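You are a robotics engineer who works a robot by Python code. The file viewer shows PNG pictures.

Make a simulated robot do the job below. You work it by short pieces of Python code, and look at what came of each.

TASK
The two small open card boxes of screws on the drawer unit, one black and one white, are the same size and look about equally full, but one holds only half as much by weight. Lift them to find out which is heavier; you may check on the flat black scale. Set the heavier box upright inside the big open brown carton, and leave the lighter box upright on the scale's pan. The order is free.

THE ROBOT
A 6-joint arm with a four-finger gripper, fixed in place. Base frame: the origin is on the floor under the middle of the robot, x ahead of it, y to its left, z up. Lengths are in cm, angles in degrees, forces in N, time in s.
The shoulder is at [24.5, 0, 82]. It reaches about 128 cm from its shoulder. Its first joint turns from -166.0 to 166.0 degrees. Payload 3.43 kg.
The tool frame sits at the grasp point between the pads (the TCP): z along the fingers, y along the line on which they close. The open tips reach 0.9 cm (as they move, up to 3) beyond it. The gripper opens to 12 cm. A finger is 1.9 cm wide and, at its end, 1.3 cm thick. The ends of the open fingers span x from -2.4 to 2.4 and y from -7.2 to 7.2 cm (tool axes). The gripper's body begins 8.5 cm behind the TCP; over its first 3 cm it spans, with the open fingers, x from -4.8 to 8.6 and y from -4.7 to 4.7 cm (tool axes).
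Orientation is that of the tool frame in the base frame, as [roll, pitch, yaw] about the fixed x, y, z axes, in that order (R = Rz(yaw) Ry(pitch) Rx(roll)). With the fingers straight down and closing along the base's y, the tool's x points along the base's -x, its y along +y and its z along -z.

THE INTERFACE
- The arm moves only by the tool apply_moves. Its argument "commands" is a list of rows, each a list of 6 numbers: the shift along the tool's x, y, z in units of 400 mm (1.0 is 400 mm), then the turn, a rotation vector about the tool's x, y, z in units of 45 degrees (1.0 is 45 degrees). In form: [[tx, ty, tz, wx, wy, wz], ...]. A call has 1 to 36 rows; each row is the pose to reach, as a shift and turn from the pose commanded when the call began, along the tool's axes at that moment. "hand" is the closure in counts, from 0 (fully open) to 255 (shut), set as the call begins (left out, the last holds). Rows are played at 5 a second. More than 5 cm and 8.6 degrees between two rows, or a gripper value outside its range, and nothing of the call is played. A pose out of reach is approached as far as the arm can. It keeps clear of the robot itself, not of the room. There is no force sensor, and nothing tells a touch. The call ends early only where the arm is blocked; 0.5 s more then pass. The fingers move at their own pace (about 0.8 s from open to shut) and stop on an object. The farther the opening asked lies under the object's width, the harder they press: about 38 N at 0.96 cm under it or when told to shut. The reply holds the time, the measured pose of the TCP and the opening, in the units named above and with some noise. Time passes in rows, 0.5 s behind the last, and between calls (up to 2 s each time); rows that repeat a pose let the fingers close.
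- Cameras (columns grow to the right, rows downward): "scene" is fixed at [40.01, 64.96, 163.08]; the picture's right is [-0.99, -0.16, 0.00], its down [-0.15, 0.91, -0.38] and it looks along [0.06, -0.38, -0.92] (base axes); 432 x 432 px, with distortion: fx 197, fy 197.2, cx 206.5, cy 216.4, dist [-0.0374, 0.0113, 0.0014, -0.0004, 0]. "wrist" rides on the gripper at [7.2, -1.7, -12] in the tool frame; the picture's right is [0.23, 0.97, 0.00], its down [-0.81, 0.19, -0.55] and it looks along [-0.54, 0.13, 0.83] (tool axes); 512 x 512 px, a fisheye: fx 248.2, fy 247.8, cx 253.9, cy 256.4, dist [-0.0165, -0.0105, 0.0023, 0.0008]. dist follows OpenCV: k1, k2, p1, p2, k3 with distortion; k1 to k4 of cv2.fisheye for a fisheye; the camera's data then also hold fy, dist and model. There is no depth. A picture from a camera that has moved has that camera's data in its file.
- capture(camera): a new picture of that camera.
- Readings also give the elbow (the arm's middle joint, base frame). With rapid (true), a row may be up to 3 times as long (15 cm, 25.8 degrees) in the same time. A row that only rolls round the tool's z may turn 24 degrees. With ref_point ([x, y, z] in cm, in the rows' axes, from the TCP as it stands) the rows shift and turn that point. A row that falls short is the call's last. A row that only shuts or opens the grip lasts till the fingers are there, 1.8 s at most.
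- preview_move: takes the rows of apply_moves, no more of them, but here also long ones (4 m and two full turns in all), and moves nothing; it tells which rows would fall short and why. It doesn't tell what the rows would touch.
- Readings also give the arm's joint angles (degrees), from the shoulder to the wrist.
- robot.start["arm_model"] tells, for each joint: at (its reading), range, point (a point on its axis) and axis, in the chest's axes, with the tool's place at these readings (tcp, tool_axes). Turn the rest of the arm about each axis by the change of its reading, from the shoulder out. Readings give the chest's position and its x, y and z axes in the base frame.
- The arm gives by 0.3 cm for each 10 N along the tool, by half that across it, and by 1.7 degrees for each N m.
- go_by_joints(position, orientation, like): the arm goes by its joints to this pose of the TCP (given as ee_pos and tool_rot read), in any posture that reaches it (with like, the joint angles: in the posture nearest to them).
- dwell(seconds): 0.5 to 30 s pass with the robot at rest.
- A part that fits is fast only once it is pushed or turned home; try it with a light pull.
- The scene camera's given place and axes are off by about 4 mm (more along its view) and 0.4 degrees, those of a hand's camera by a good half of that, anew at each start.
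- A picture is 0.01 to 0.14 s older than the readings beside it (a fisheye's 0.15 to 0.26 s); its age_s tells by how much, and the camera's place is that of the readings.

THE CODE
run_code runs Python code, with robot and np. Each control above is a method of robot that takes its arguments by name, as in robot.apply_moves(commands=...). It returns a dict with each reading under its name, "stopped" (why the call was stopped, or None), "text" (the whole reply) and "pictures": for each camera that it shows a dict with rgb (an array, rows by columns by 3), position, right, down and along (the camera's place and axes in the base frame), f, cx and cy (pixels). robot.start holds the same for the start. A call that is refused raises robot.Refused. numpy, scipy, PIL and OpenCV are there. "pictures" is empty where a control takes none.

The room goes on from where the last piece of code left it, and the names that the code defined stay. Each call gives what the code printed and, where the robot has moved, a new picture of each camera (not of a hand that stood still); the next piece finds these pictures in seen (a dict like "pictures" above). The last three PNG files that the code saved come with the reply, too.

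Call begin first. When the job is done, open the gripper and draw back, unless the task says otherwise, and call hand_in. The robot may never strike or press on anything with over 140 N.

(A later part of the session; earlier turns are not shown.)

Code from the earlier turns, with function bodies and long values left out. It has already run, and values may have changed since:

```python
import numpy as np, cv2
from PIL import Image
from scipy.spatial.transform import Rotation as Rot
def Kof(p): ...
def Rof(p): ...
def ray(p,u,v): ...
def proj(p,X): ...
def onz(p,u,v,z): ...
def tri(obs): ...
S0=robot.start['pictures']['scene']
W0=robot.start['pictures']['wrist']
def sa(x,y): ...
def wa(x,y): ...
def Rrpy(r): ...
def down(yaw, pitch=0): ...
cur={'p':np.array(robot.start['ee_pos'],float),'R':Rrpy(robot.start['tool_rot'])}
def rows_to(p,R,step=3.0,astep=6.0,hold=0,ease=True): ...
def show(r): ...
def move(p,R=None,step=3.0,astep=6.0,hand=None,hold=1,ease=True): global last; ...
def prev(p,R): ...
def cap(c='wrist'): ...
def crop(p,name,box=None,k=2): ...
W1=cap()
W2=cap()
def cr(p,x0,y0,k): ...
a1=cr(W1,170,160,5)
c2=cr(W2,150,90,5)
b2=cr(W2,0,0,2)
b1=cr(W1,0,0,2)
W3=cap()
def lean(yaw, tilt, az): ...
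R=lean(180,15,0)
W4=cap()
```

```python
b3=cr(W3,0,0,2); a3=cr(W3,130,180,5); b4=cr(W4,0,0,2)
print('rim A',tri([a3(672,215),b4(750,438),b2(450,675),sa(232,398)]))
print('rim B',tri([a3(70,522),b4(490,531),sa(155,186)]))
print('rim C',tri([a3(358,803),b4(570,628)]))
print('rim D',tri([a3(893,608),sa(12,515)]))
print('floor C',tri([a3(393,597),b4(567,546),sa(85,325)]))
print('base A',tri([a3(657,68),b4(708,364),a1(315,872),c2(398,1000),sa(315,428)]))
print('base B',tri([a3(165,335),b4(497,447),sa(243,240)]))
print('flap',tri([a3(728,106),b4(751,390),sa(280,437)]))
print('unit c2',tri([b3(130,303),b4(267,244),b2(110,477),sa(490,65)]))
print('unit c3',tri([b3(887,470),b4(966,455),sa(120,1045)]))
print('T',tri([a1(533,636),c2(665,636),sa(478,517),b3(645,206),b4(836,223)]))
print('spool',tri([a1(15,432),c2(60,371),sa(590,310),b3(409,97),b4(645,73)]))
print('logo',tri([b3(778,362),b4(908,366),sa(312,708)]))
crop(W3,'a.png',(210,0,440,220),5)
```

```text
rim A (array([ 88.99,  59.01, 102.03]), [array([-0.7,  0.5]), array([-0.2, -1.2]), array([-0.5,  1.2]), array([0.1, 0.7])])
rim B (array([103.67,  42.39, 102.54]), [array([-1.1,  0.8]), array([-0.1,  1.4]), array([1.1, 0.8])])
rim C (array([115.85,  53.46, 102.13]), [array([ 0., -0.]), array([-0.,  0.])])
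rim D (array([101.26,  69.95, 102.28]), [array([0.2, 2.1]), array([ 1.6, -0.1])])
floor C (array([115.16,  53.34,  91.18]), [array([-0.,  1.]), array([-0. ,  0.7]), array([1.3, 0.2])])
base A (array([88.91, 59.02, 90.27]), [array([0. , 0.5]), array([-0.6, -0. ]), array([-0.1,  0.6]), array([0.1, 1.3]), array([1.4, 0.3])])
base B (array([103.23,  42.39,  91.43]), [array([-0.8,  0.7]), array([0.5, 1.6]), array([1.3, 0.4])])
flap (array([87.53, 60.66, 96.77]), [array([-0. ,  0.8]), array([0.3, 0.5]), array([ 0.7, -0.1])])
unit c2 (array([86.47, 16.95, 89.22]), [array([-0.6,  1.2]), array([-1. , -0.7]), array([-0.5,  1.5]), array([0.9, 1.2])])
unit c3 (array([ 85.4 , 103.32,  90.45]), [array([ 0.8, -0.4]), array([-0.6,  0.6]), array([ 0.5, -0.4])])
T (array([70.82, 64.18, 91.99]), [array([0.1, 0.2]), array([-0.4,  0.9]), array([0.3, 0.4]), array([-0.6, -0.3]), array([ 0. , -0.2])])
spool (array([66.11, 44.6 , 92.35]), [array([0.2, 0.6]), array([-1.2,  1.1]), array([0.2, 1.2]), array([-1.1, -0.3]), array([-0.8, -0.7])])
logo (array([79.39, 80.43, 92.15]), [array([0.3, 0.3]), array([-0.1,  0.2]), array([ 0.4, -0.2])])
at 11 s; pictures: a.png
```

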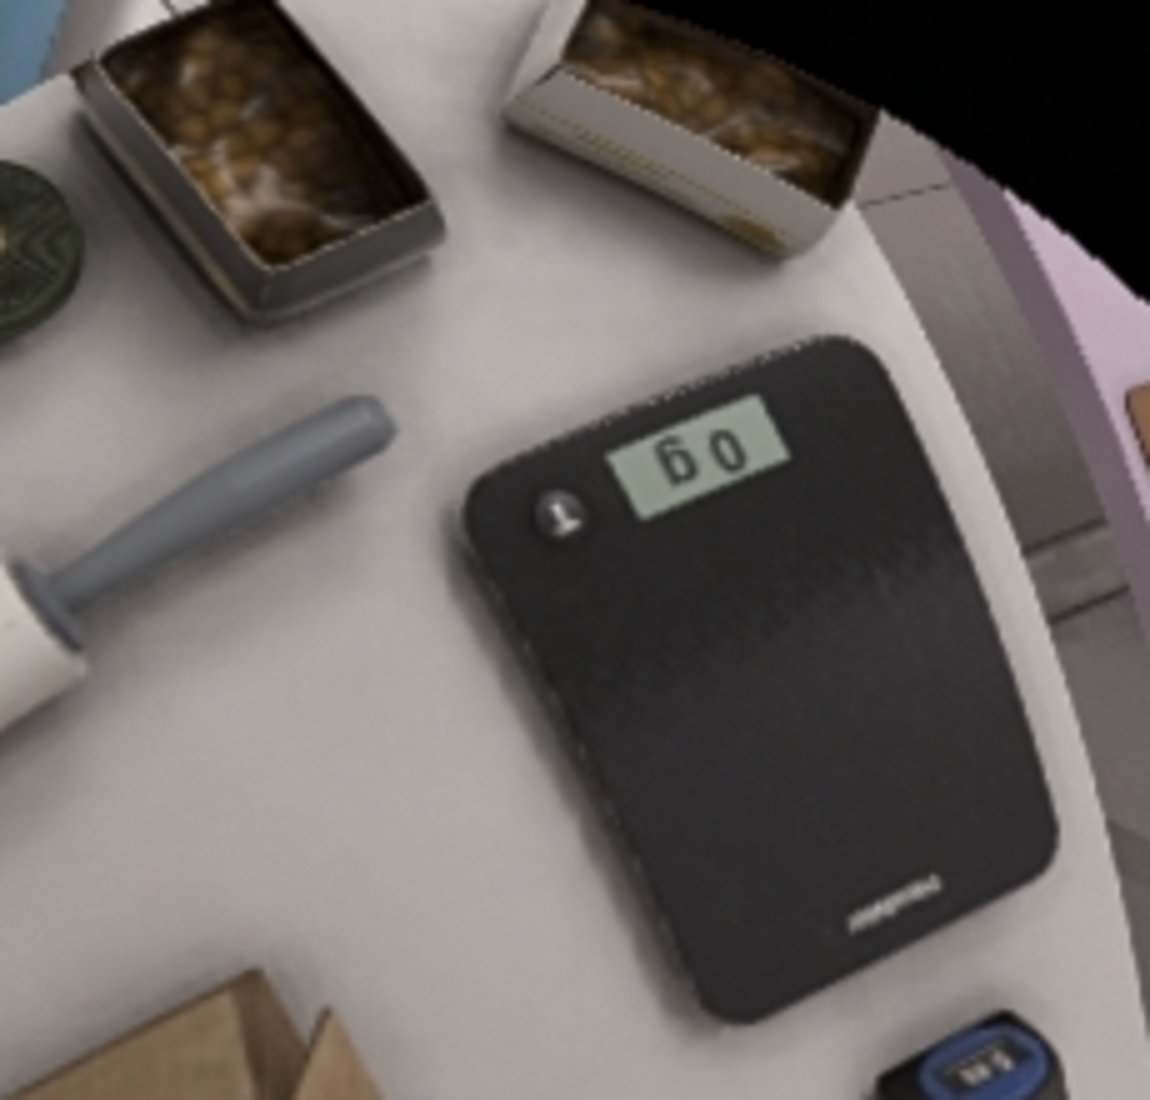

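```python
from scipy.optimize import least_squares
d3=cr(W3,210,0,5); sb=cr(S0,120,220,10); e2=cr(W2,260,60,8)
OBS={
'corner':[b1(607,253),b2(614,83),sa(803,533),wa(650,577)],
'k1':[a1(228,222),c2(315,58),sb(475,255)],
'k2':[a1(400,462),c2(507,352),d3(428,200),sb(255,418)],
'k3':[a1(265,532),c2(342,455),d3(272,272),sb(180,292)],
'k4':[a1(85,318),c2(140,178),d3(95,62)],
'kb1':[a1(250,138),c2(337,25),sb(528,295)],
'kb2':[a1(435,400),c2(547,328),sb(278,466)],
'w1':[a1(612,120),e2(305,160),sb(570,568)],
'w2':[a1(897,238),e2(836,420),sb(478,866)],
'w3':[a1(815,395),e2(700,697),d3(838,210),sb(308,820)],
'w4':[a1(535,298),e2(185,462),d3(560,64),sb(405,520)],
'd1':[a1(575,575),c2(712,563),d3(605,455),sb(55,628)],
'd2':[a1(724,510),c2(888,476),d3(760,394),sb(140,785)],
'd3':[a1(750,555),c2(917,540),d3(791,458),sb(78,828)],
'd4':[a1(606,625),c2(749,628),d3(640,520)],
'rimA':[a3(672,215),b4(750,438),b2(450,675),sa(232,398)],
'rimB':[a3(70,522),b4(490,531),sa(155,186)],
'rimC':[a3(358,803),b4(570,628)],
'rimD':[a3(893,608),sa(12,515)],
'floorC':[a3(393,597),b4(567,546),sa(85,325)],
'baseA':[a3(657,68),b4(708,364),a1(315,872),c2(398,1000),sa(315,428)],
'flap':[a3(728,106),b4(751,390),sa(280,437)],
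'u2':[b3(130,303),b4(267,244),b2(110,477),sa(490,65)],
'u3':[b3(887,470),b4(966,455),sa(120,1045)],
'T':[a1(533,636),c2(665,636),sa(478,517),d3(562,514),b4(836,223)],
'spool':[a1(15,432),c2(60,371),sb(272,75),b3(409,97),b4(645,73)],
'spool2':[b2(257,390),sa(546,252),b3(329,158),b4(554,117)],
'spool3':[sa(505,194),b3(259,223),b4(466,171)],
'logo':[d3(895,903),b4(908,366),sa(312,708)],
'ptable':[(S0,278,251),wa(594,289)],
}
def corr(p,x):
    k=x[:6] if p['model']=='fisheye' else x[6:12]
    R=Rof(p); R2=R@Rot.from_rotvec(k[:3],degrees=True).as_matrix()
    q=dict(p); q['right'],q['down'],q['along']=R2.T; q['position']=p['position']+R@k[3:]
    return q
def BA():
    names=list(OBS)
    x0=np.r_[np.zeros(12),np.concatenate([tri(OBS[n])[0] for n in names])]
    def res(x):
        o=[x[:3]/0.25,x[3:6]/0.25,x[6:9]/0.4,x[9:12]/0.5]; cache={}
        for i,n in enumerate(names):
            for p,u,v in OBS[n]:
                if id(p) not in cache: cache[id(p)]=corr(p,x)
                o.append((proj(cache[id(p)],x[12+3*i:15+3*i])[0]-[u,v])/0.6)
        return np.concatenate(o)
    s=least_squares(res,x0,loss='soft_l1')
    print('cal',s.x[:12].round(2),'rms',np.sqrt(np.mean(s.fun[12:]**2))*0.6)
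    return s.x[:12],{n:s.x[12+3*i:15+3*i] for i,n in enumerate(names)}
CAL,PT=BA()
for n in PT: print(n,PT[n].round(2))
C=lambda p:corr(p,CAL)
for x,y in [(463,510),(510,458),(830,335),(880,365),(1058,845),(1035,882),(750,1024),(702,990)]:
    p,u,v=d3(x,y); print(onz(C(p),u,v,92).round(1))
```

```text
cal [ 0.07  0.12 -0.28 -0.02  0.   -0.07 -0.1   0.15 -0.1   0.05  0.27  0.38] rms 0.3565724821820627
corner [42.44 60.8  88.23]
k1 [55.87 50.84 95.06]
k2 [62.47 57.29 95.  ]
k3 [66.15 53.68 94.96]
k4 [59.77 47.06 94.89]
kb1 [54.71 50.65 90.88]
kb2 [62.27 58.39 91.02]
w1 [50.51 60.3  94.92]
w2 [51.52 69.78 94.77]
w3 [57.05 69.06 95.02]
w4 [56.05 59.72 95.23]
d1 [68.09 65.09 91.3 ]
d2 [63.8  69.39 91.62]
d3 [65.51 71.09 91.53]
d4 [69.82 66.81 91.55]
rimA [ 88.94  59.16 101.81]
rimB [103.86  42.48 102.04]
rimC [115.83  53.6  102.08]
rimD [101.45  70.27 101.49]
floorC [115.18  53.49  90.76]
baseA [88.76 59.11 90.13]
flap [87.45 60.76 96.31]
u2 [86.55 16.85 88.9 ]
u3 [ 85.12 103.56  90.04]
T [70.63 64.21 91.84]
spool [66.04 44.61 92.21]
spool2 [71.87 39.36 92.1 ]
spool3 [77.71 34.23 92.38]
logo [79.1  80.6  91.75]
ptable [15.97 44.8  89.76]
[71.6 61.1 92. ]
[69.4 62.1 92. ]
[60.5 71.1 92. ]
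[60.7 73.1 92. ]
[74.2 86.5 92. ]
[76.  86.1 92. ]
[85.3 76.5 92. ]
[84.7 74.2 92. ]
at 11 s; pictures: none, as the robot has not moved
```

```python
def G(yaw,tilt): return lean(yaw,tilt,yaw)   # fingers lean toward the camera's side
def row(p,R):
    d=cur['R'].inv().apply(np.array(p,float)-cur['p']); w=(cur['R'].inv()*R).as_rotvec(degrees=True)
    return list(map(float,np.r_[d/40,w/45]))
def pp(path):
    r=robot.preview_move(commands=[row(p,R) for p,R in path]); return r['text']
print(G(57,18).as_matrix().round(2))
for yaw in (50,57):
  for t in (12,15,18,21):
    print(yaw,t,pp([([80,45,115],G(120,t)),([80,45,112],G(yaw,t)),([95,50,109],G(yaw,t)),([102.4,56.3,107],G(yaw,t)),([102.4,56.3,108.5],G(yaw,t)),([102.4,56.3,110],G(yaw,t)),([102.4,56.3,112],G(yaw,t)),([102.4,56.3,94.5],G(yaw,t))]))
```

```text
[[ 0.52  0.84  0.17]
 [ 0.8  -0.54  0.26]
 [ 0.31  0.   -0.95]]
50 12 would fall short: row 4, 5, 6, 7, 8 (row 4: the arm is stretched; short by 0.6 cm and 0.0 degrees; another posture of the arm reaches the last pose)
50 15 would fall short: row 6, 7 (row 6: the arm is stretched; short by 1.5 cm and 0.0 degrees; another posture of the arm reaches the last pose)
50 18 would fall short: row 7 (row 7: the arm is stretched; short by 1.1 cm and 0.0 degrees; another posture of the arm reaches the last pose)
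50 21 every row is in reach
57 12 would fall short: row 4, 5, 6, 7, 8 (row 4: the arm is stretched; short by 0.4 cm and 0.0 degrees; another posture of the arm reaches the last pose)
57 15 would fall short: row 6, 7 (row 6: the arm is stretched; short by 1.6 cm and 0.0 degrees; another posture of the arm reaches the last pose)
57 18 would fall short: row 7 (row 7: the arm is stretched; short by 1.6 cm and 0.0 degrees; another posture of the arm reaches the last pose)
57 21 every row is in reach
at 11 s; pictures: scene, wrist
```

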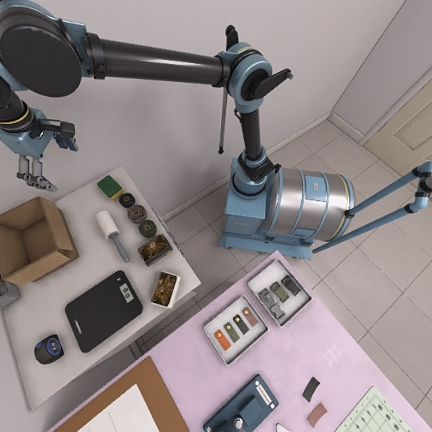

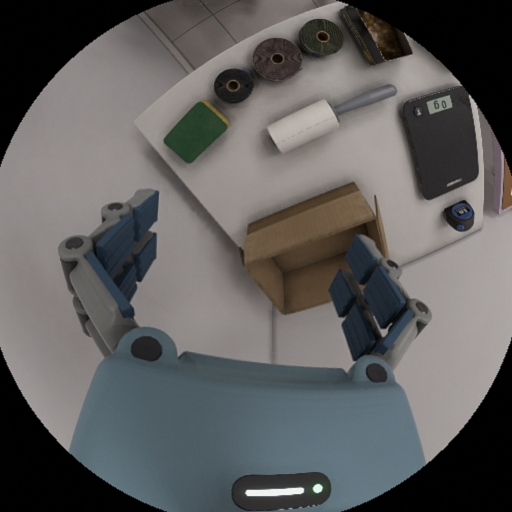

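```python
r=move([56,52,108],down(200),step=4,hold=3)
W5=cap();crop(W5,'a.png',(130,80,430,350),4)
F={}
for h in (0,60,100,140):
    r=robot.apply_moves(commands=[[0]*6]*4,hand=h); F[h]=(r['gripper_width'],cap(),r); print(h,r['gripper_width'])
Image.fromarray(np.vstack([np.hstack([F[0][1]['rgb'][130:400,40:460],F[60][1]['rgb'][130:400,40:460]]),np.hstack([F[100][1]['rgb'][130:400,40:460],F[140][1]['rgb'][130:400,40:460]])])).resize((1680,1080),Image.BICUBIC).save('b.png')
```

```text
t 14.0 pos [56.1, 51.94, 107.55] rot [179.7, 0.0, -160.3] w 11.97 J [-60.1, 6.4, 0.0, 88.6, -0.5, 89.4, 40.4] stop None
  err [ 0.1  -0.06 -0.45] [ 0.3  0.1 -0.3]
0 11.97
60 9.16
100 7.25
140 5.38
at 19 s; pictures: scene, wrist, a.png, b.png
```

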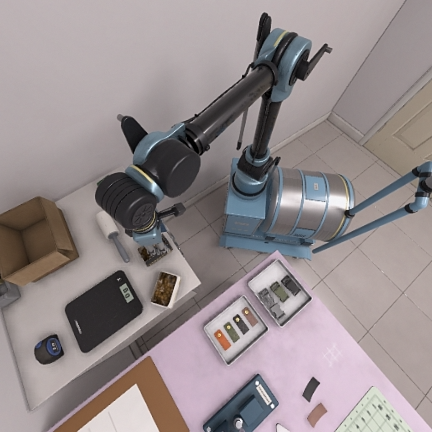

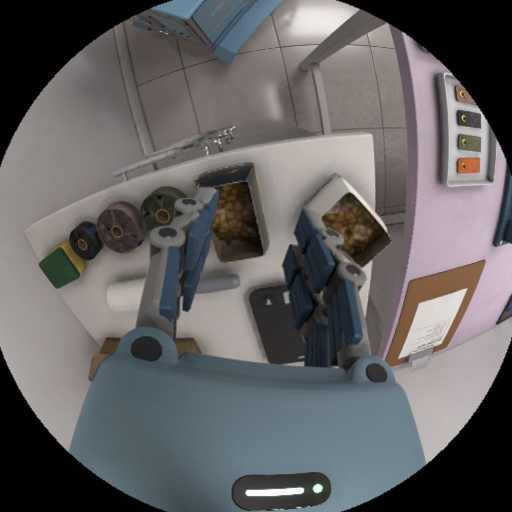

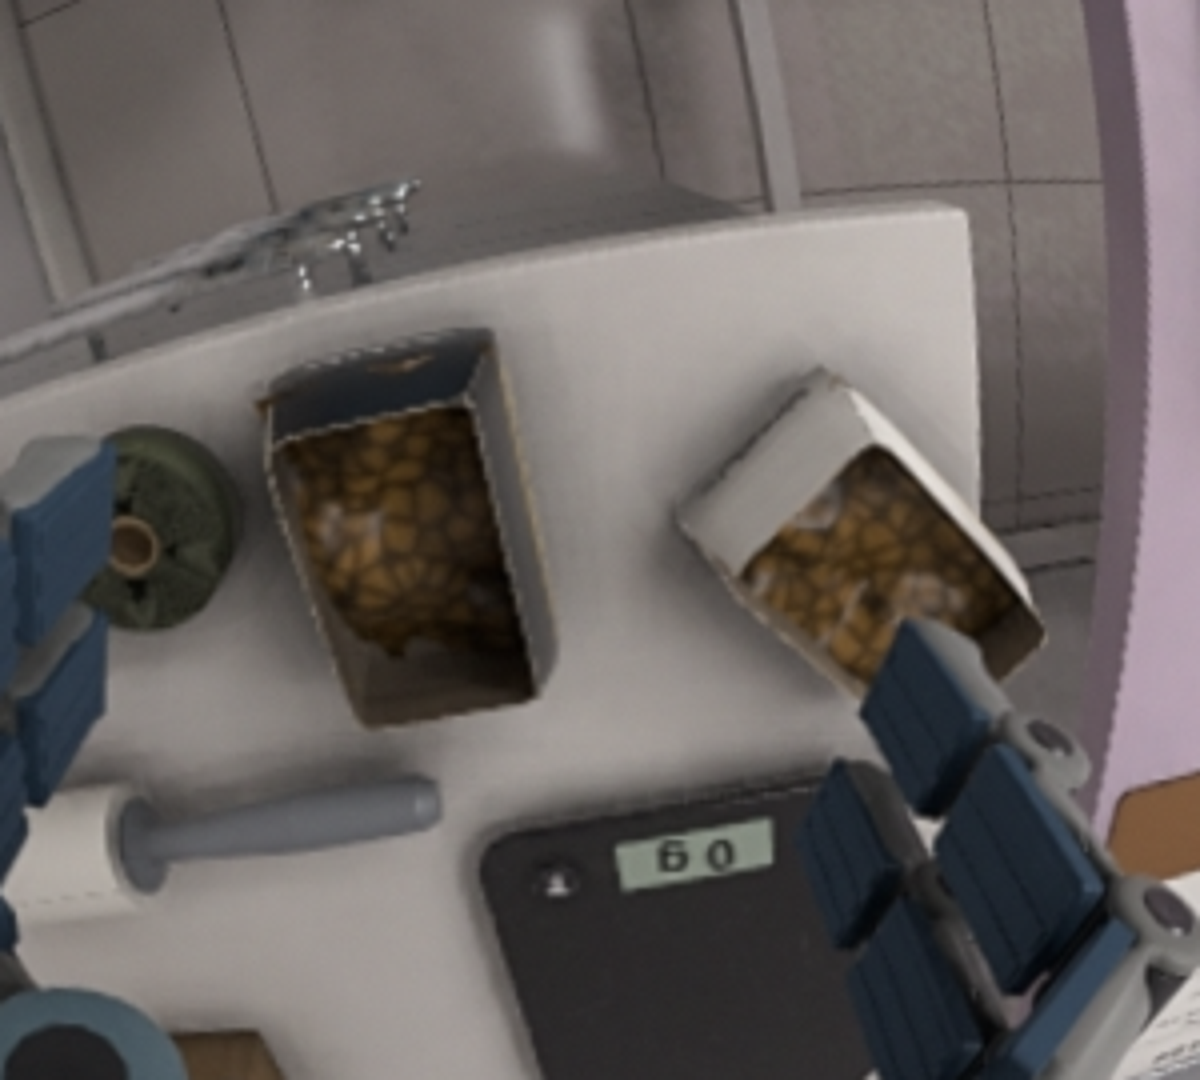

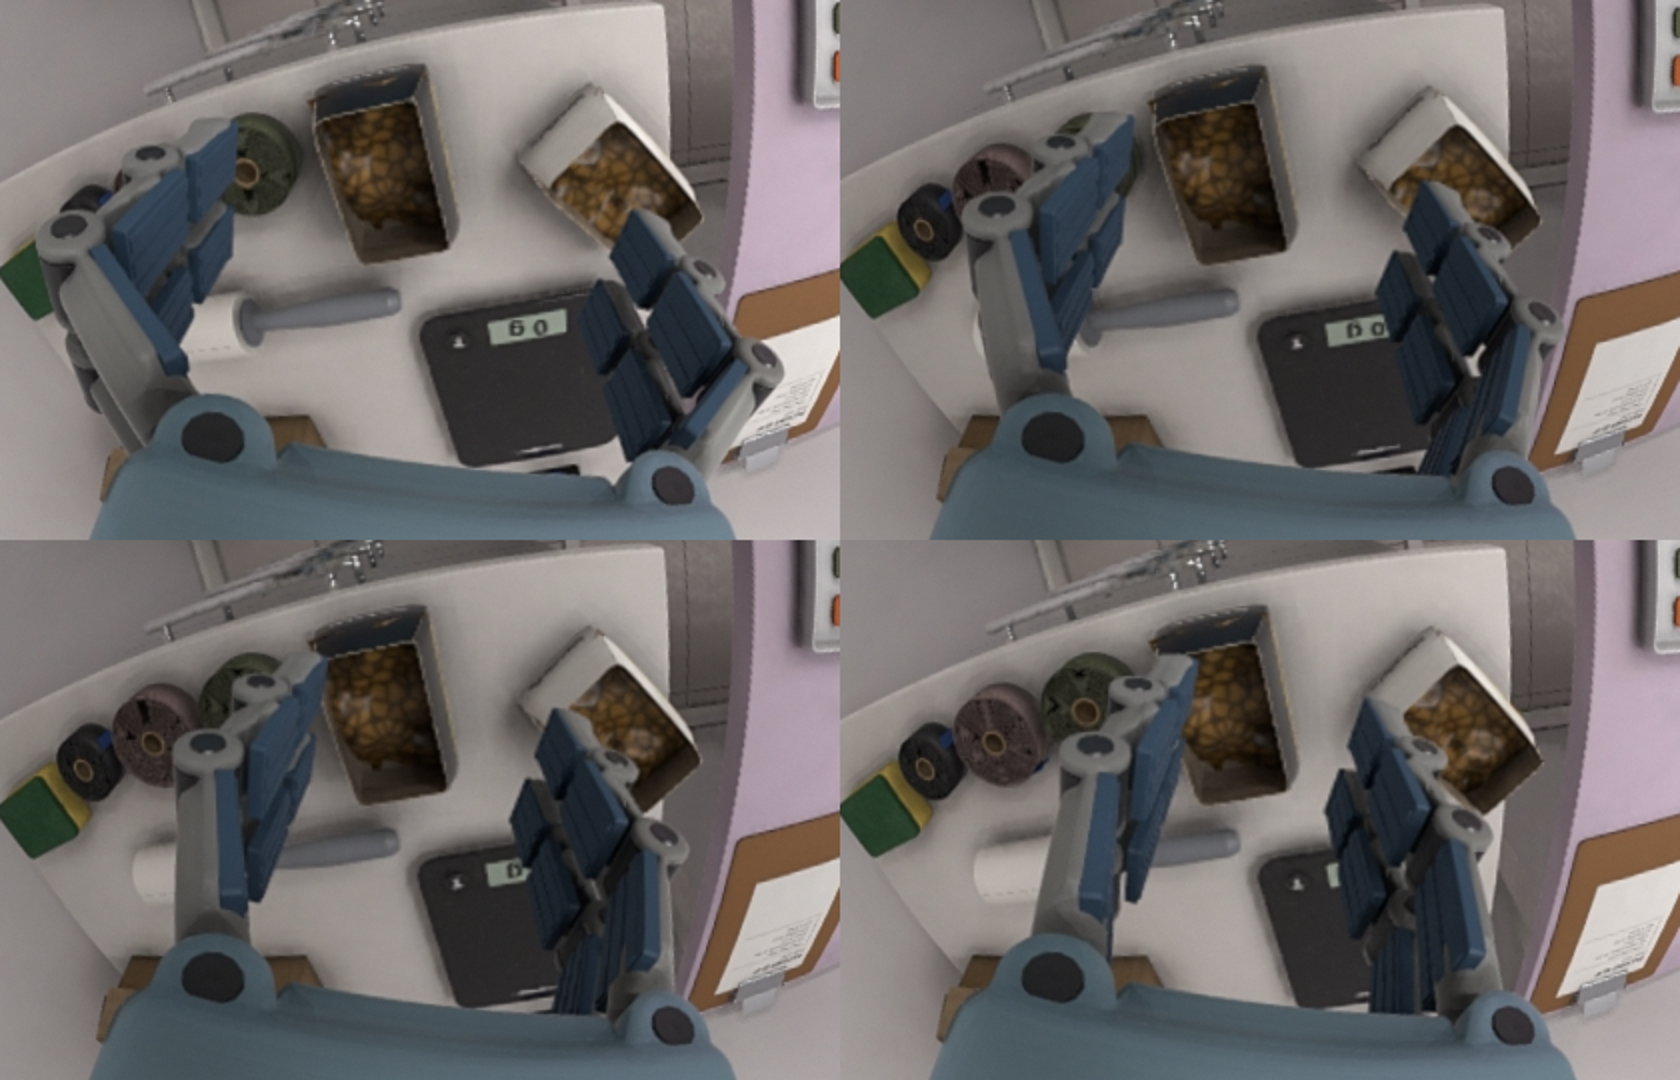

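```python
cur['p']+=np.array([0,0,-0.4])
def toolray(p,r,u,v):
    R=Rrpy(r['tool_rot']); q=C(p)
    return R.inv().apply(q['position']-np.array(r['ee_pos'])),R.inv().apply(ray(q,u,v))
for h,pts in {0:[(237,122),(632,210)],60:[(293,117),(583,182)],100:[(327,117),(555,170)],140:[(357,120),(528,158)]}.items():
    out=[]
    for x,y in pts:
        o,d=toolray(F[h][1],F[h][2],40+x/2-.25,130+y/2-.25); out.append((o+d*(2.4-o[0])/d[0]).round(2))
    print(h,F[h][0],out)
a5=cr(W5,130,80,4)
OBS['k1'].append(a5(470,402));OBS['k2'].append(a5(535,697));OBS['k3'].append(a5(366,727));OBS['k4'].append(a5(271,447))
OBS['w1'].append(a5(875,444));OBS['w2'].append(a5(1046,635));OBS['w4'].append(a5(738,577))
OBS['T'].append(a5(557,883));OBS['spool'].append(a5(131,547))
OBS['d1'].append(a5(615,845));OBS['d2'].append(a5(772,819));OBS['d3'].append(a5(775,864));OBS['d4'].append(a5(621,891))
OBS['kb1'].append(a5(492,330))
OBS['kf4']=[a5(257,405),c2(131,164),a1(72,277),d3(72,76)]
OBS['wf4']=[a5(676,520),e2(112,482),a1(503,257),d3(503,112)]
OBS['wf1']=[a5(822,368),e2(255,140),a1(585,60)]
OBS['kf2']=[a5(557,665),c2(547,328),a1(435,400),d3(446,235)]
CAL,PT=BA()
for n in PT:
    if n[0] in 'kwdT' or n=='spool': print(n,PT[n].round(2))
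C=lambda p:corr(p,CAL)
def rect(p,z,x0,x1,y0,y1,k=30):
    X,Y=np.meshgrid(np.arange(x0,x1,1/k),np.arange(y1,y0,-1/k))
    uv=proj(C(p),np.c_[X.ravel(),Y.ravel(),np.full(X.size,z)]).reshape(*X.shape,2).astype(np.float32)
    im=cv2.remap(p['rgb'],uv[...,0],uv[...,1],cv2.INTER_CUBIC)
    for x in range(int(np.ceil(x0/5))*5,int(x1),5):
        for y in range(int(np.ceil(y0/5))*5,int(y1),5):
            cv2.circle(im,(int((x-x0)*k),int((y1-y)*k)),2,(255,0,0),-1)
    return im
Image.fromarray(np.hstack([rect(W2,95,46,72,42,74),rect(W5,95,46,72,42,74)])).save('a.png')
```

```text
0 11.97 [array([ 2.4 , -5.77,  0.08]), array([2.4 , 5.76, 0.08])]
60 9.16 [array([ 2.4, -4.5,  1. ]), array([2.4 , 4.23, 1.09])]
100 7.25 [array([ 2.4 , -3.61,  1.54]), array([2.4 , 3.38, 1.48])]
140 5.38 [array([ 2.4, -2.5,  2.1]), array([2.4 , 2.86, 2.24])]
cal [ 0.11  0.46 -0.11  0.31 -0.65 -0.35 -0.39  0.28 -0.19  0.62  0.41  0.29] rms 0.4565945562655119
k1 [55.04 51.23 94.98]
k2 [61.61 57.67 94.91]
k3 [65.32 54.05 94.82]
k4 [58.93 47.45 94.73]
kb1 [53.85 51.11 90.93]
kb2 [61.44 58.79 90.88]
w1 [49.69 60.66 95.18]
w2 [50.63 70.1  94.99]
w3 [56.21 69.43 94.99]
w4 [55.17 60.11 95.11]
d1 [67.23 65.48 91.35]
d2 [62.94 69.79 91.58]
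d3 [64.63 71.49 91.55]
d4 [68.99 67.2  91.49]
T [69.79 64.61 91.76]
spool [65.22 45.01 92.04]
kf4 [58.77 46.51 92.69]
wf4 [55.81 59.47 90.79]
wf1 [48.94 60.25 90.56]
kf2 [61.43 58.76 91.36]
at 19 s; pictures: a.png
```

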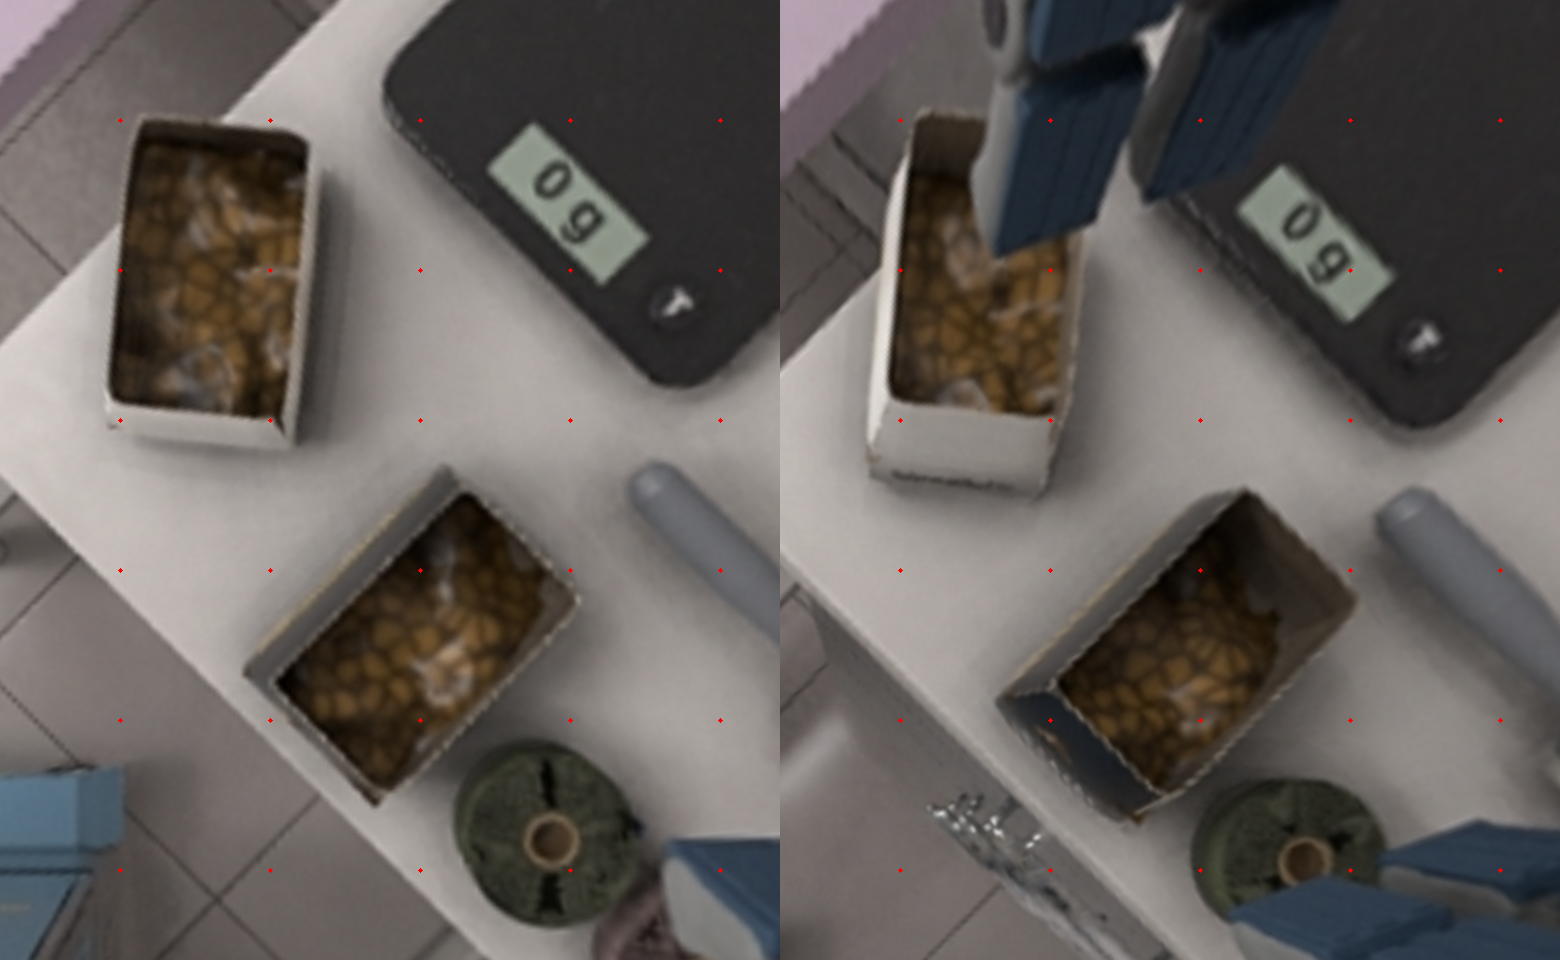

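```python
r=move([58,58,110],down(140),step=4,hold=3,hand=0)
W6=cap();crop(W6,'a.png',(120,80,420,360),4)
r=move([55,62,108],G(90,15),step=4,hold=3)
W7=cap();crop(W7,'b.png',(120,120,420,380),4)
```

```text
t 22.4 pos [57.87, 57.91, 109.7] rot [-179.9, -0.1, 139.9] w 12.01 J [-61.4, 14.0, 0.0, 84.1, -0.6, 89.7, 101.5] stop None
  err [-0.13 -0.09 -0.3 ] [-0.   0.1 -0.1]
t 25.9 pos [54.95, 61.89, 108.05] rot [179.8, -15.1, 90.2] w 12.01 J [-62.8, 9.7, 0.0, 88.5, 6.2, 76.3, 151.8] stop None
  err [-0.05 -0.11  0.05] [ 0.1 -0.2  0.1]
at 26 s; pictures: scene, wrist, a.png, b.png
```

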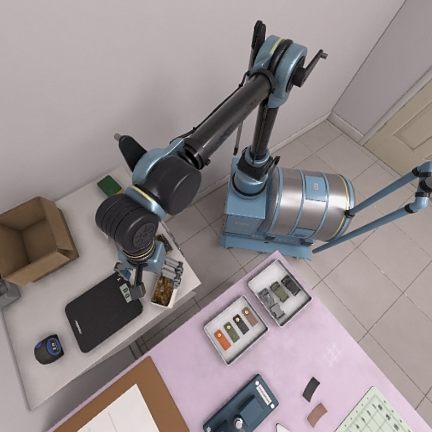

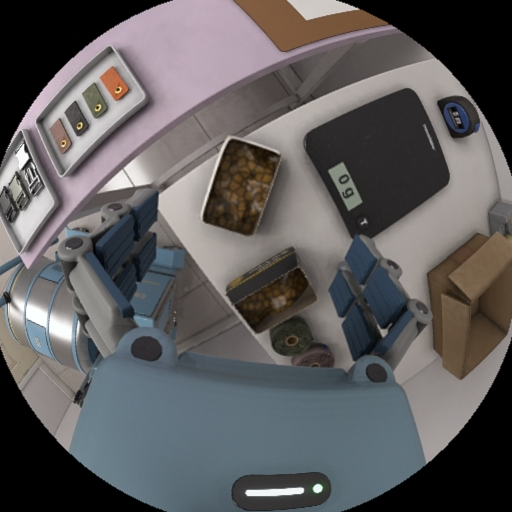

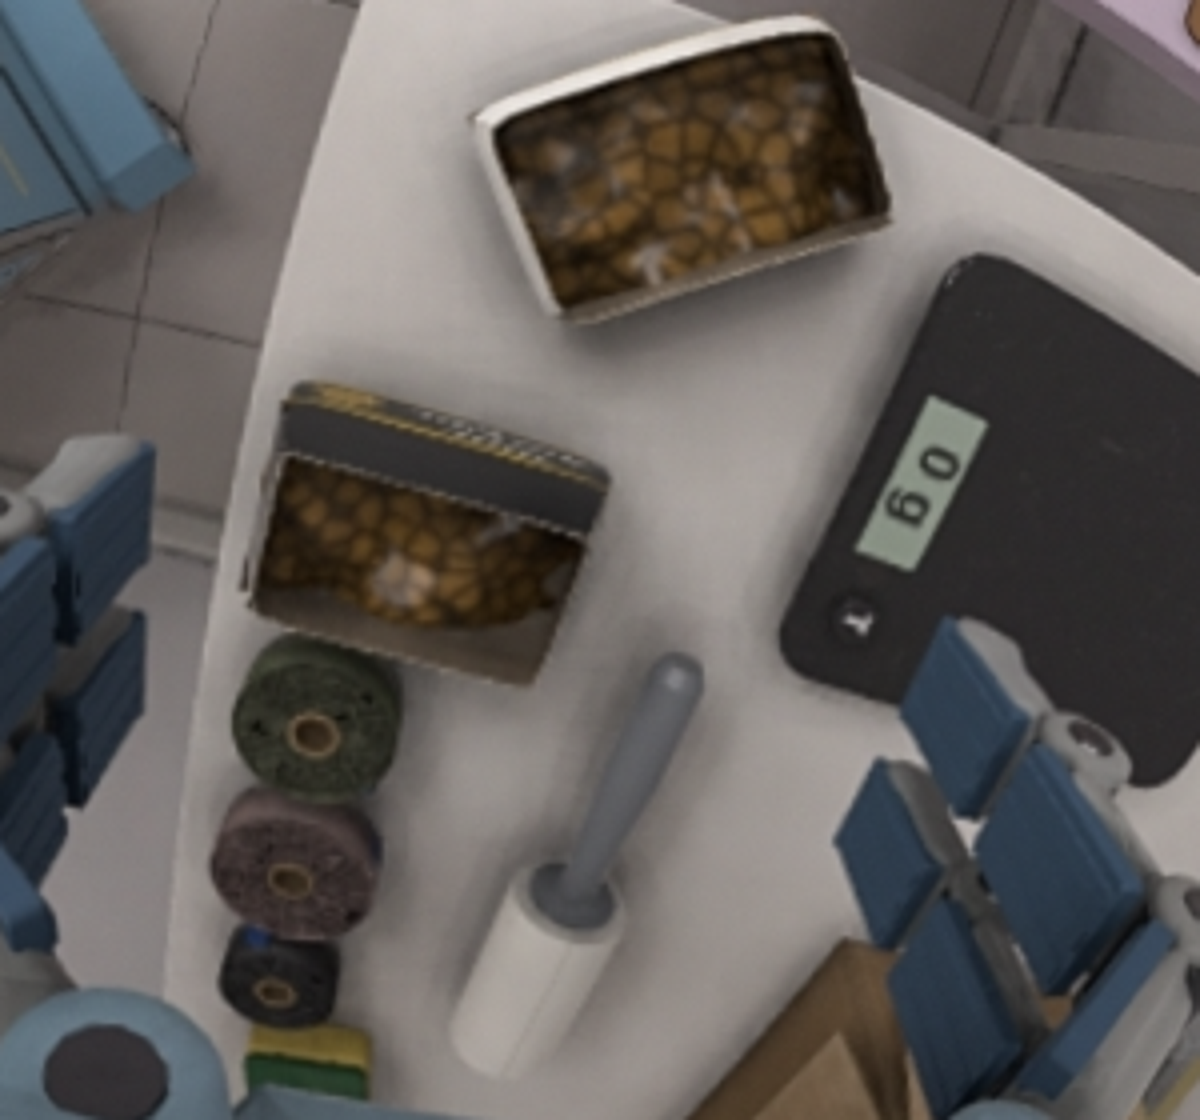

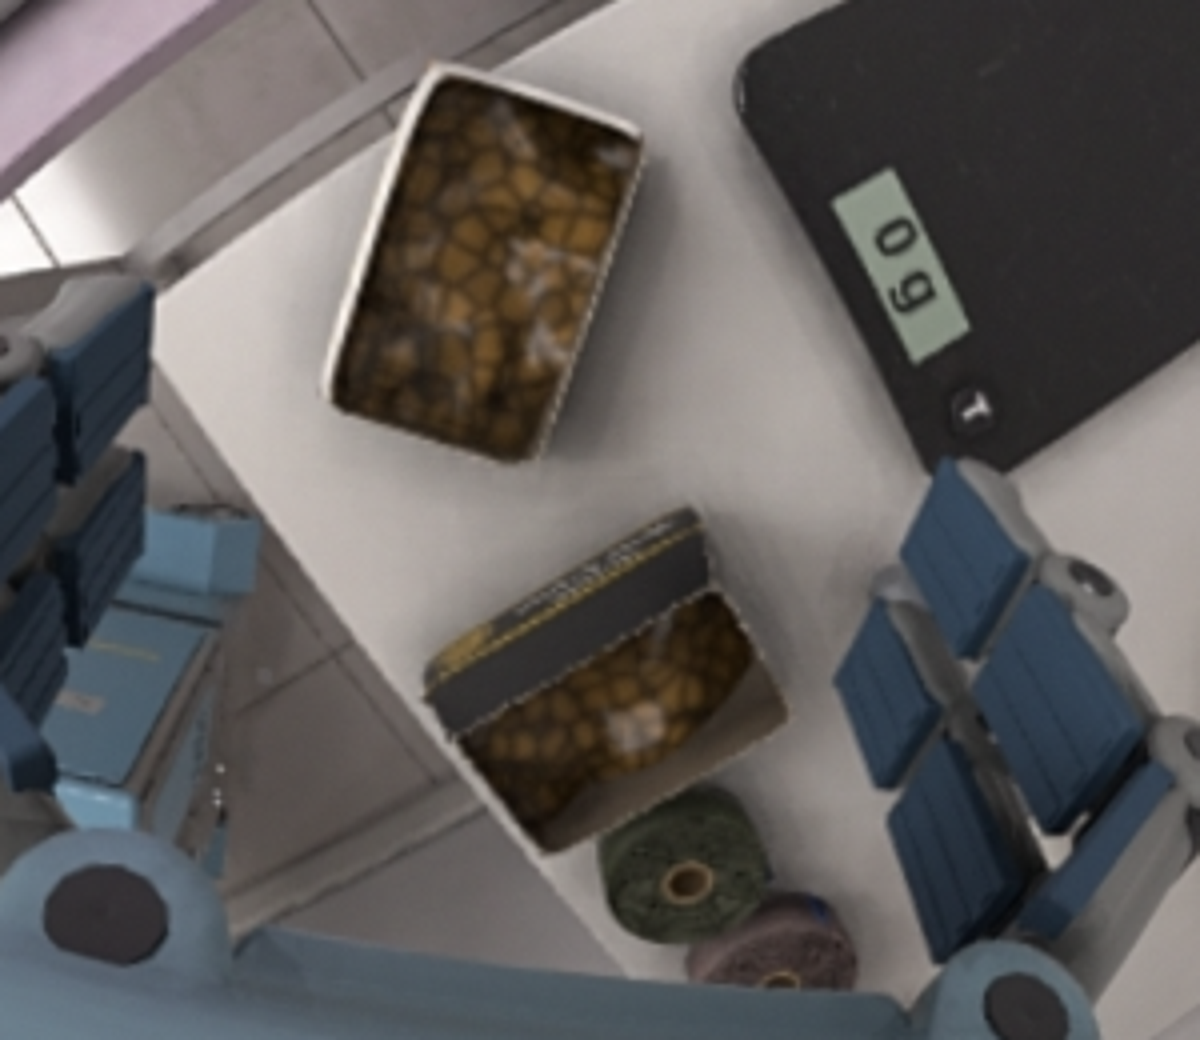

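```python
a6=cr(W6,120,80,4); a7=cr(W7,120,120,4)
add={'k1':[a6(284,452),a7(455,738)],'k2':[a6(590,535),a7(716,587)],'k3':[a6(532,686),a7(789,716)],'k4':[a6(252,606),a7(545,855)],
'w1':[a6(491,128),a7(331,402)],'w2':[a6(836,31),a7(440,73)],'w3':[a6(892,221),a7(644,138)],'w4':[a6(567,320),a7(535,461)],
'T':[a6(856,621),a7(974,408)],'spool':[a6(314,735),a7(688,882)],'spool2':[a6(291,878)],'spool3':[a6(273,992)],
'd1':[a6(855,550),a7(916,364)],'d2':[a6(931,394),a7(832,203)],'d3':[a6(989,423),a7(891,168)],'d4':[a6(914,571),a7(971,327)],
'baseA':[a6(846,938)],'kb1':[a6(296,383),a7(427,667)],'kb2':[a6(610,468),a7(693,506)]}
for n in add: OBS[n]+=add[n]
OBS['kflap1']=[a6(282,402),a7(422,697)];OBS['kflap2']=[a6(610,486),a7(702,527)]
for n in ('kf2','kf4','corner','u2'): OBS.pop(n)
views=[W0,W1,W2,W3,W4,W5,W6,W7]
def BA():
    names=list(OBS); nv=len(views); b=12+6*nv
    x0=np.r_[np.zeros(b),np.concatenate([tri(OBS[n])[0] for n in names])]
    def res(x):
        o=[x[:3]/0.2,x[3:6]/0.2,x[6:9]/0.35,x[9:12]/0.45]; cache={id(S0):corr(S0,x)}
        for j,p in enumerate(views):
            e=x[12+6*j:18+6*j]; o+=[e[:3]/0.1,e[3:]/0.08]; cache[id(p)]=corr(p,x[:6]+e)
        for i,n in enumerate(names):
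            for p,u,v in OBS[n]:
                o.append((proj(cache[id(p)],x[b+3*i:b+3+3*i])[0]-[u,v])/0.6)
        return np.concatenate(o)
    s=least_squares(res,x0,loss='soft_l1',max_nfev=25)
    print('cal',s.x[:12].round(2),'rms',np.sqrt(np.mean(s.fun[b:]**2))*0.6); print(s.x[12:b].reshape(-1,6).round(2))
    return s.x[:12],{n:s.x[b+3*i:b+3+3*i] for i,n in enumerate(names)}
CAL,PT=BA()
for n in PT: print(n,PT[n].round(2))
Image.fromarray(np.hstack([rect(W6,95,46,72,42,74),rect(W7,95,46,72,42,74)])).save('a.png')
```

```text
cal [ 0.03  0.1  -0.12  0.03 -0.1  -0.28 -0.18  0.14  0.01  0.14  0.29  0.43] rms 0.40591934900140264
[[ 0.01  0.02  0.01  0.02 -0.01 -0.01]
 [-0.01  0.02  0.05  0.05  0.05  0.03]
 [-0.06  0.04 -0.01  0.01  0.03  0.01]
 [ 0.02  0.05 -0.02  0.02  0.   -0.03]
 [ 0.01 -0.05  0.02 -0.   -0.01 -0.02]
 [ 0.03 -0.05  0.02 -0.13 -0.05 -0.01]
 [-0.01 -0.01 -0.05 -0.06 -0.03 -0.03]
 [ 0.01  0.01 -0.04  0.03 -0.01  0.02]]
k1 [55.71 50.96 95.32]
k2 [62.26 57.38 95.21]
k3 [65.92 53.71 95.3 ]
k4 [59.49 47.19 95.27]
kb1 [54.63 50.85 90.82]
kb2 [62.18 58.51 90.8 ]
w1 [50.4  60.4  95.42]
w2 [51.4  69.72 95.34]
w3 [56.96 69.16 95.23]
w4 [55.93 59.83 95.38]
d1 [67.95 65.11 91.77]
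d2 [63.64 69.38 91.93]
d3 [65.34 71.07 91.91]
d4 [69.68 66.87 91.78]
rimA [ 88.76  59.17 101.97]
rimB [103.77  42.43 102.01]
rimC [115.88  53.59 102.03]
rimD [101.13  70.21 101.8 ]
floorC [115.18  53.48  90.69]
baseA [88.62 59.17 90.2 ]
flap [87.31 60.82 96.36]
u3 [ 84.97 103.4   90.41]
T [70.49 64.26 92.06]
spool [65.85 44.7  92.45]
spool2 [71.66 39.44 92.24]
spool3 [77.46 34.22 92.33]
logo [78.96 80.6  91.97]
ptable [15.81 44.93 89.52]
wf4 [56.52 59.16 91.12]
wf1 [49.69 59.97 90.85]
kflap1 [54.67 50.74 92.63]
kflap2 [61.97 58.43 92.8 ]
at 26 s; pictures: a.png
```

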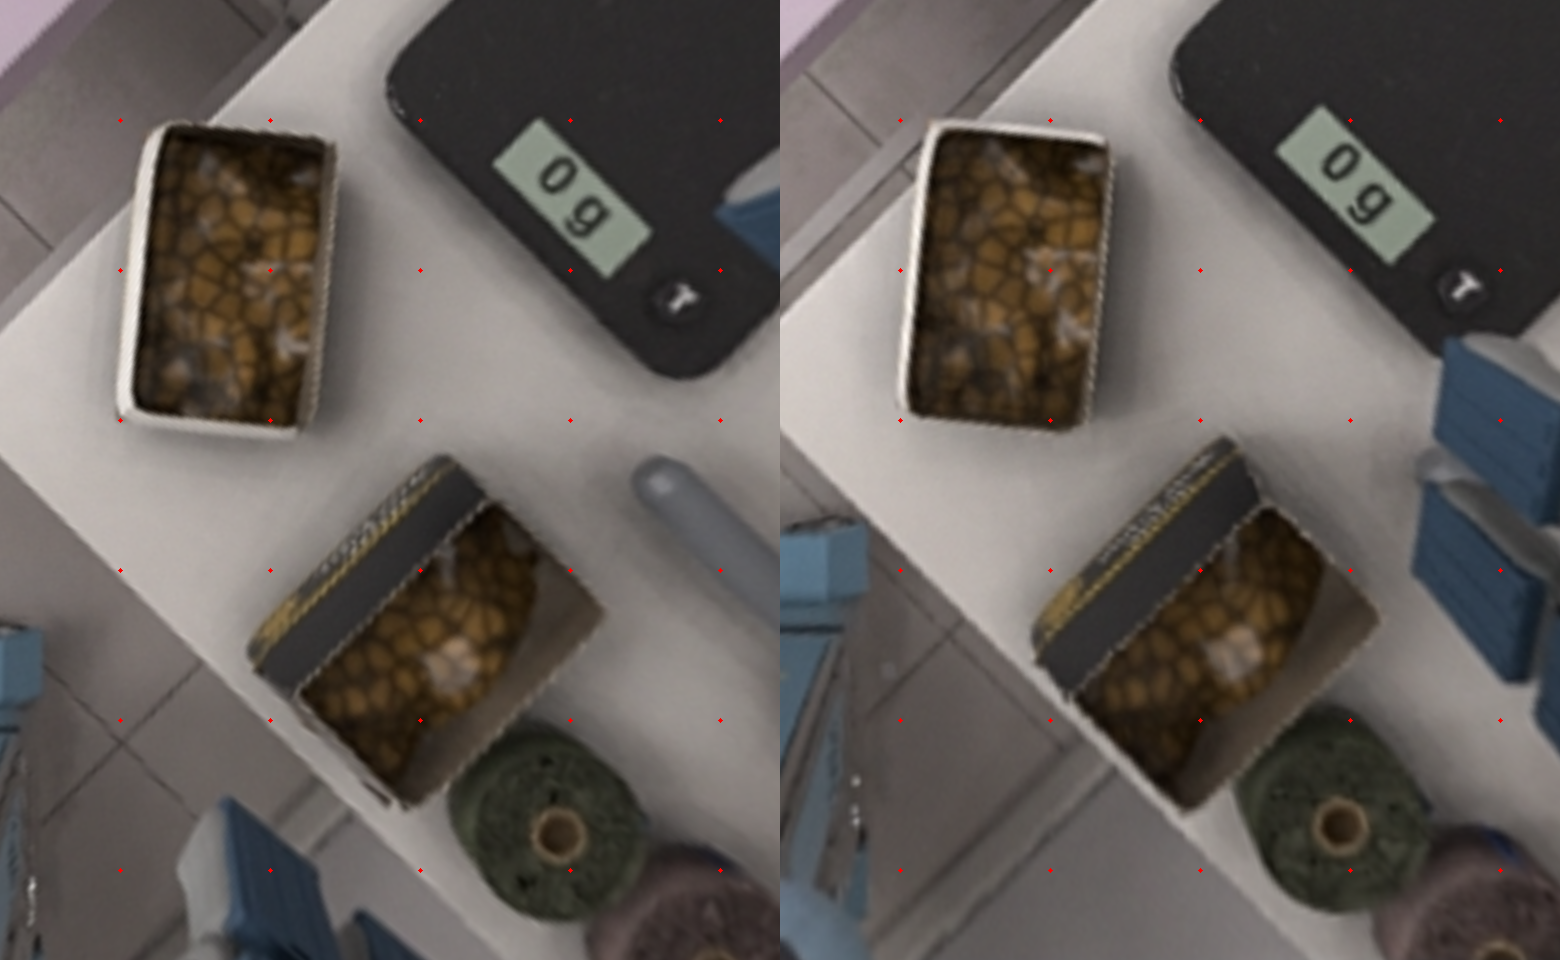

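```python
def H(w): return int(round(255*(1-w/12)))
def uv(a): return np.array([np.cos(np.radians(a)),np.sin(np.radians(a)),0])
wc=np.mean([PT['w%d'%i] for i in (1,2,3,4)],0); wyaw=83.8
wg=wc+0.3*uv(wyaw); wg[2]=94.0; print(wc,wg)
r=move([wg[0],wg[1],100],G(wyaw,15),step=2.5,hold=3,hand=H(10))
W8=cap();crop(W8,'a.png',(80,100,440,400),3)
def toolpt(p,r,X): return Rrpy(r['tool_rot']).inv().apply(np.array(X)-np.array(r['ee_pos'])).round(2)
for i in (1,2,3,4): print(proj(C(W8),PT['w%d'%i]),(proj(C(W8),PT['w%d'%i])-[80,100]+.5)*3)
```

```text
[53.67190304 64.77588367 95.34173624] [53.70430285 65.07412896 94.        ]
t 27.8 pos [53.79, 65.14, 99.72] rot [-179.9, -15.1, 84.0] w 9.96 J [-65.3, 12.6, 0.0, 98.8, 4.3, 75.3, 160.7] stop None
  err [ 0.09  0.07 -0.28] [0.1 0.1 0.2]
[[201.24837602 285.83960181]] [[365.24512806 559.01880542]]
[[224.48077007 167.26177782]] [[434.94231021 203.28533346]]
[[299.08580713 184.56665259]] [[658.7574214  255.19995777]]
[[268.2386126  297.83990659]] [[566.21583779 595.01971978]]
at 28 s; pictures: scene, wrist, a.png
```

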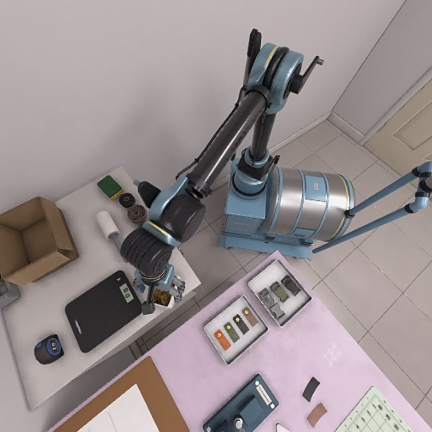

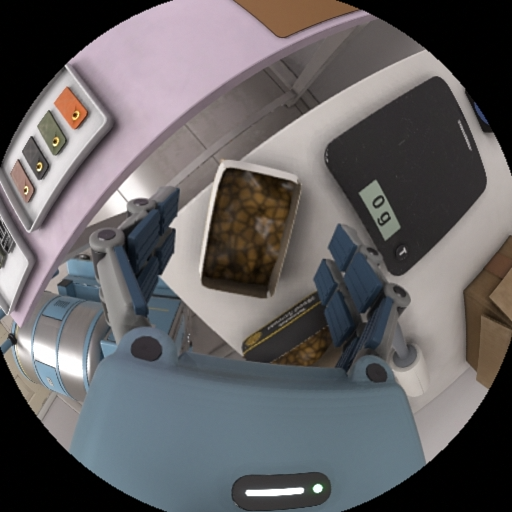

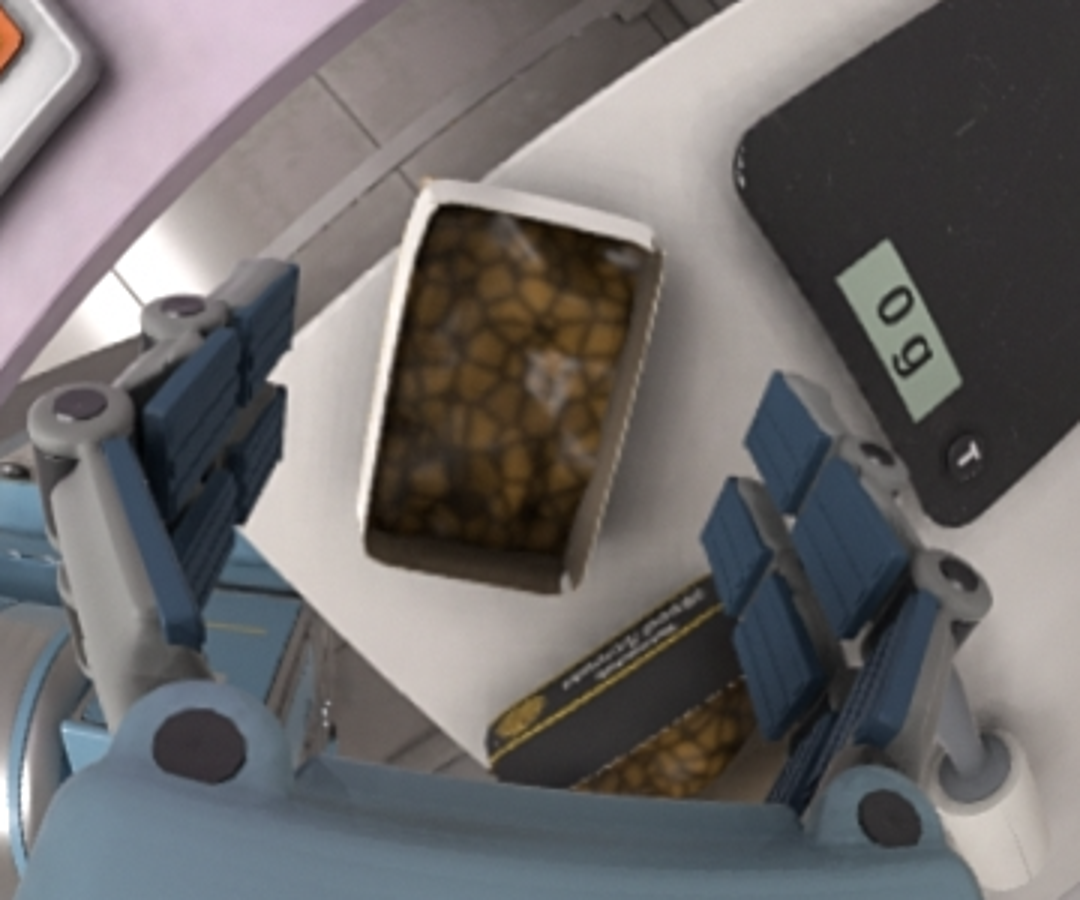

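```python
r=move([wg[0],wg[1],94.3],step=1.5,hold=3)
def grip(w,n=5):
    global last
    r=robot.apply_moves(commands=[[0]*6]*n,hand=H(w)); last=r; print('ask',w,end=' '); show(r); return r
crop(cap(),'a.png',(80,100,440,400),3)
grip(7.3);grip(6.4)
crop(cap(),'b.png',(80,100,440,400),3)
```

```text
t 29.7 pos [53.46, 65.03, 94.12] rot [-179.9, -15.1, 84.0] w 9.96 J [-65.5, 13.9, 0.0, 105.8, 4.3, 75.3, 160.9] stop None
  err [-0.24 -0.04 -0.18] [0.1 0.1 0.2]
ask 7.3 t 31.1 pos [53.48, 65.01, 94.14] rot [-179.8, -15.1, 84.0] w 7.29 J [-65.5, 13.9, 0.0, 105.8, 4.4, 75.3, 160.8] stop None
ask 6.4 t 32.5 pos [53.47, 65.08, 94.16] rot [-179.8, -15.4, 84.0] w 7.17 J [-65.5, 14.0, 0.0, 105.8, 4.4, 75.3, 160.7] stop None
at 33 s; pictures: scene, wrist, a.png, b.png
```

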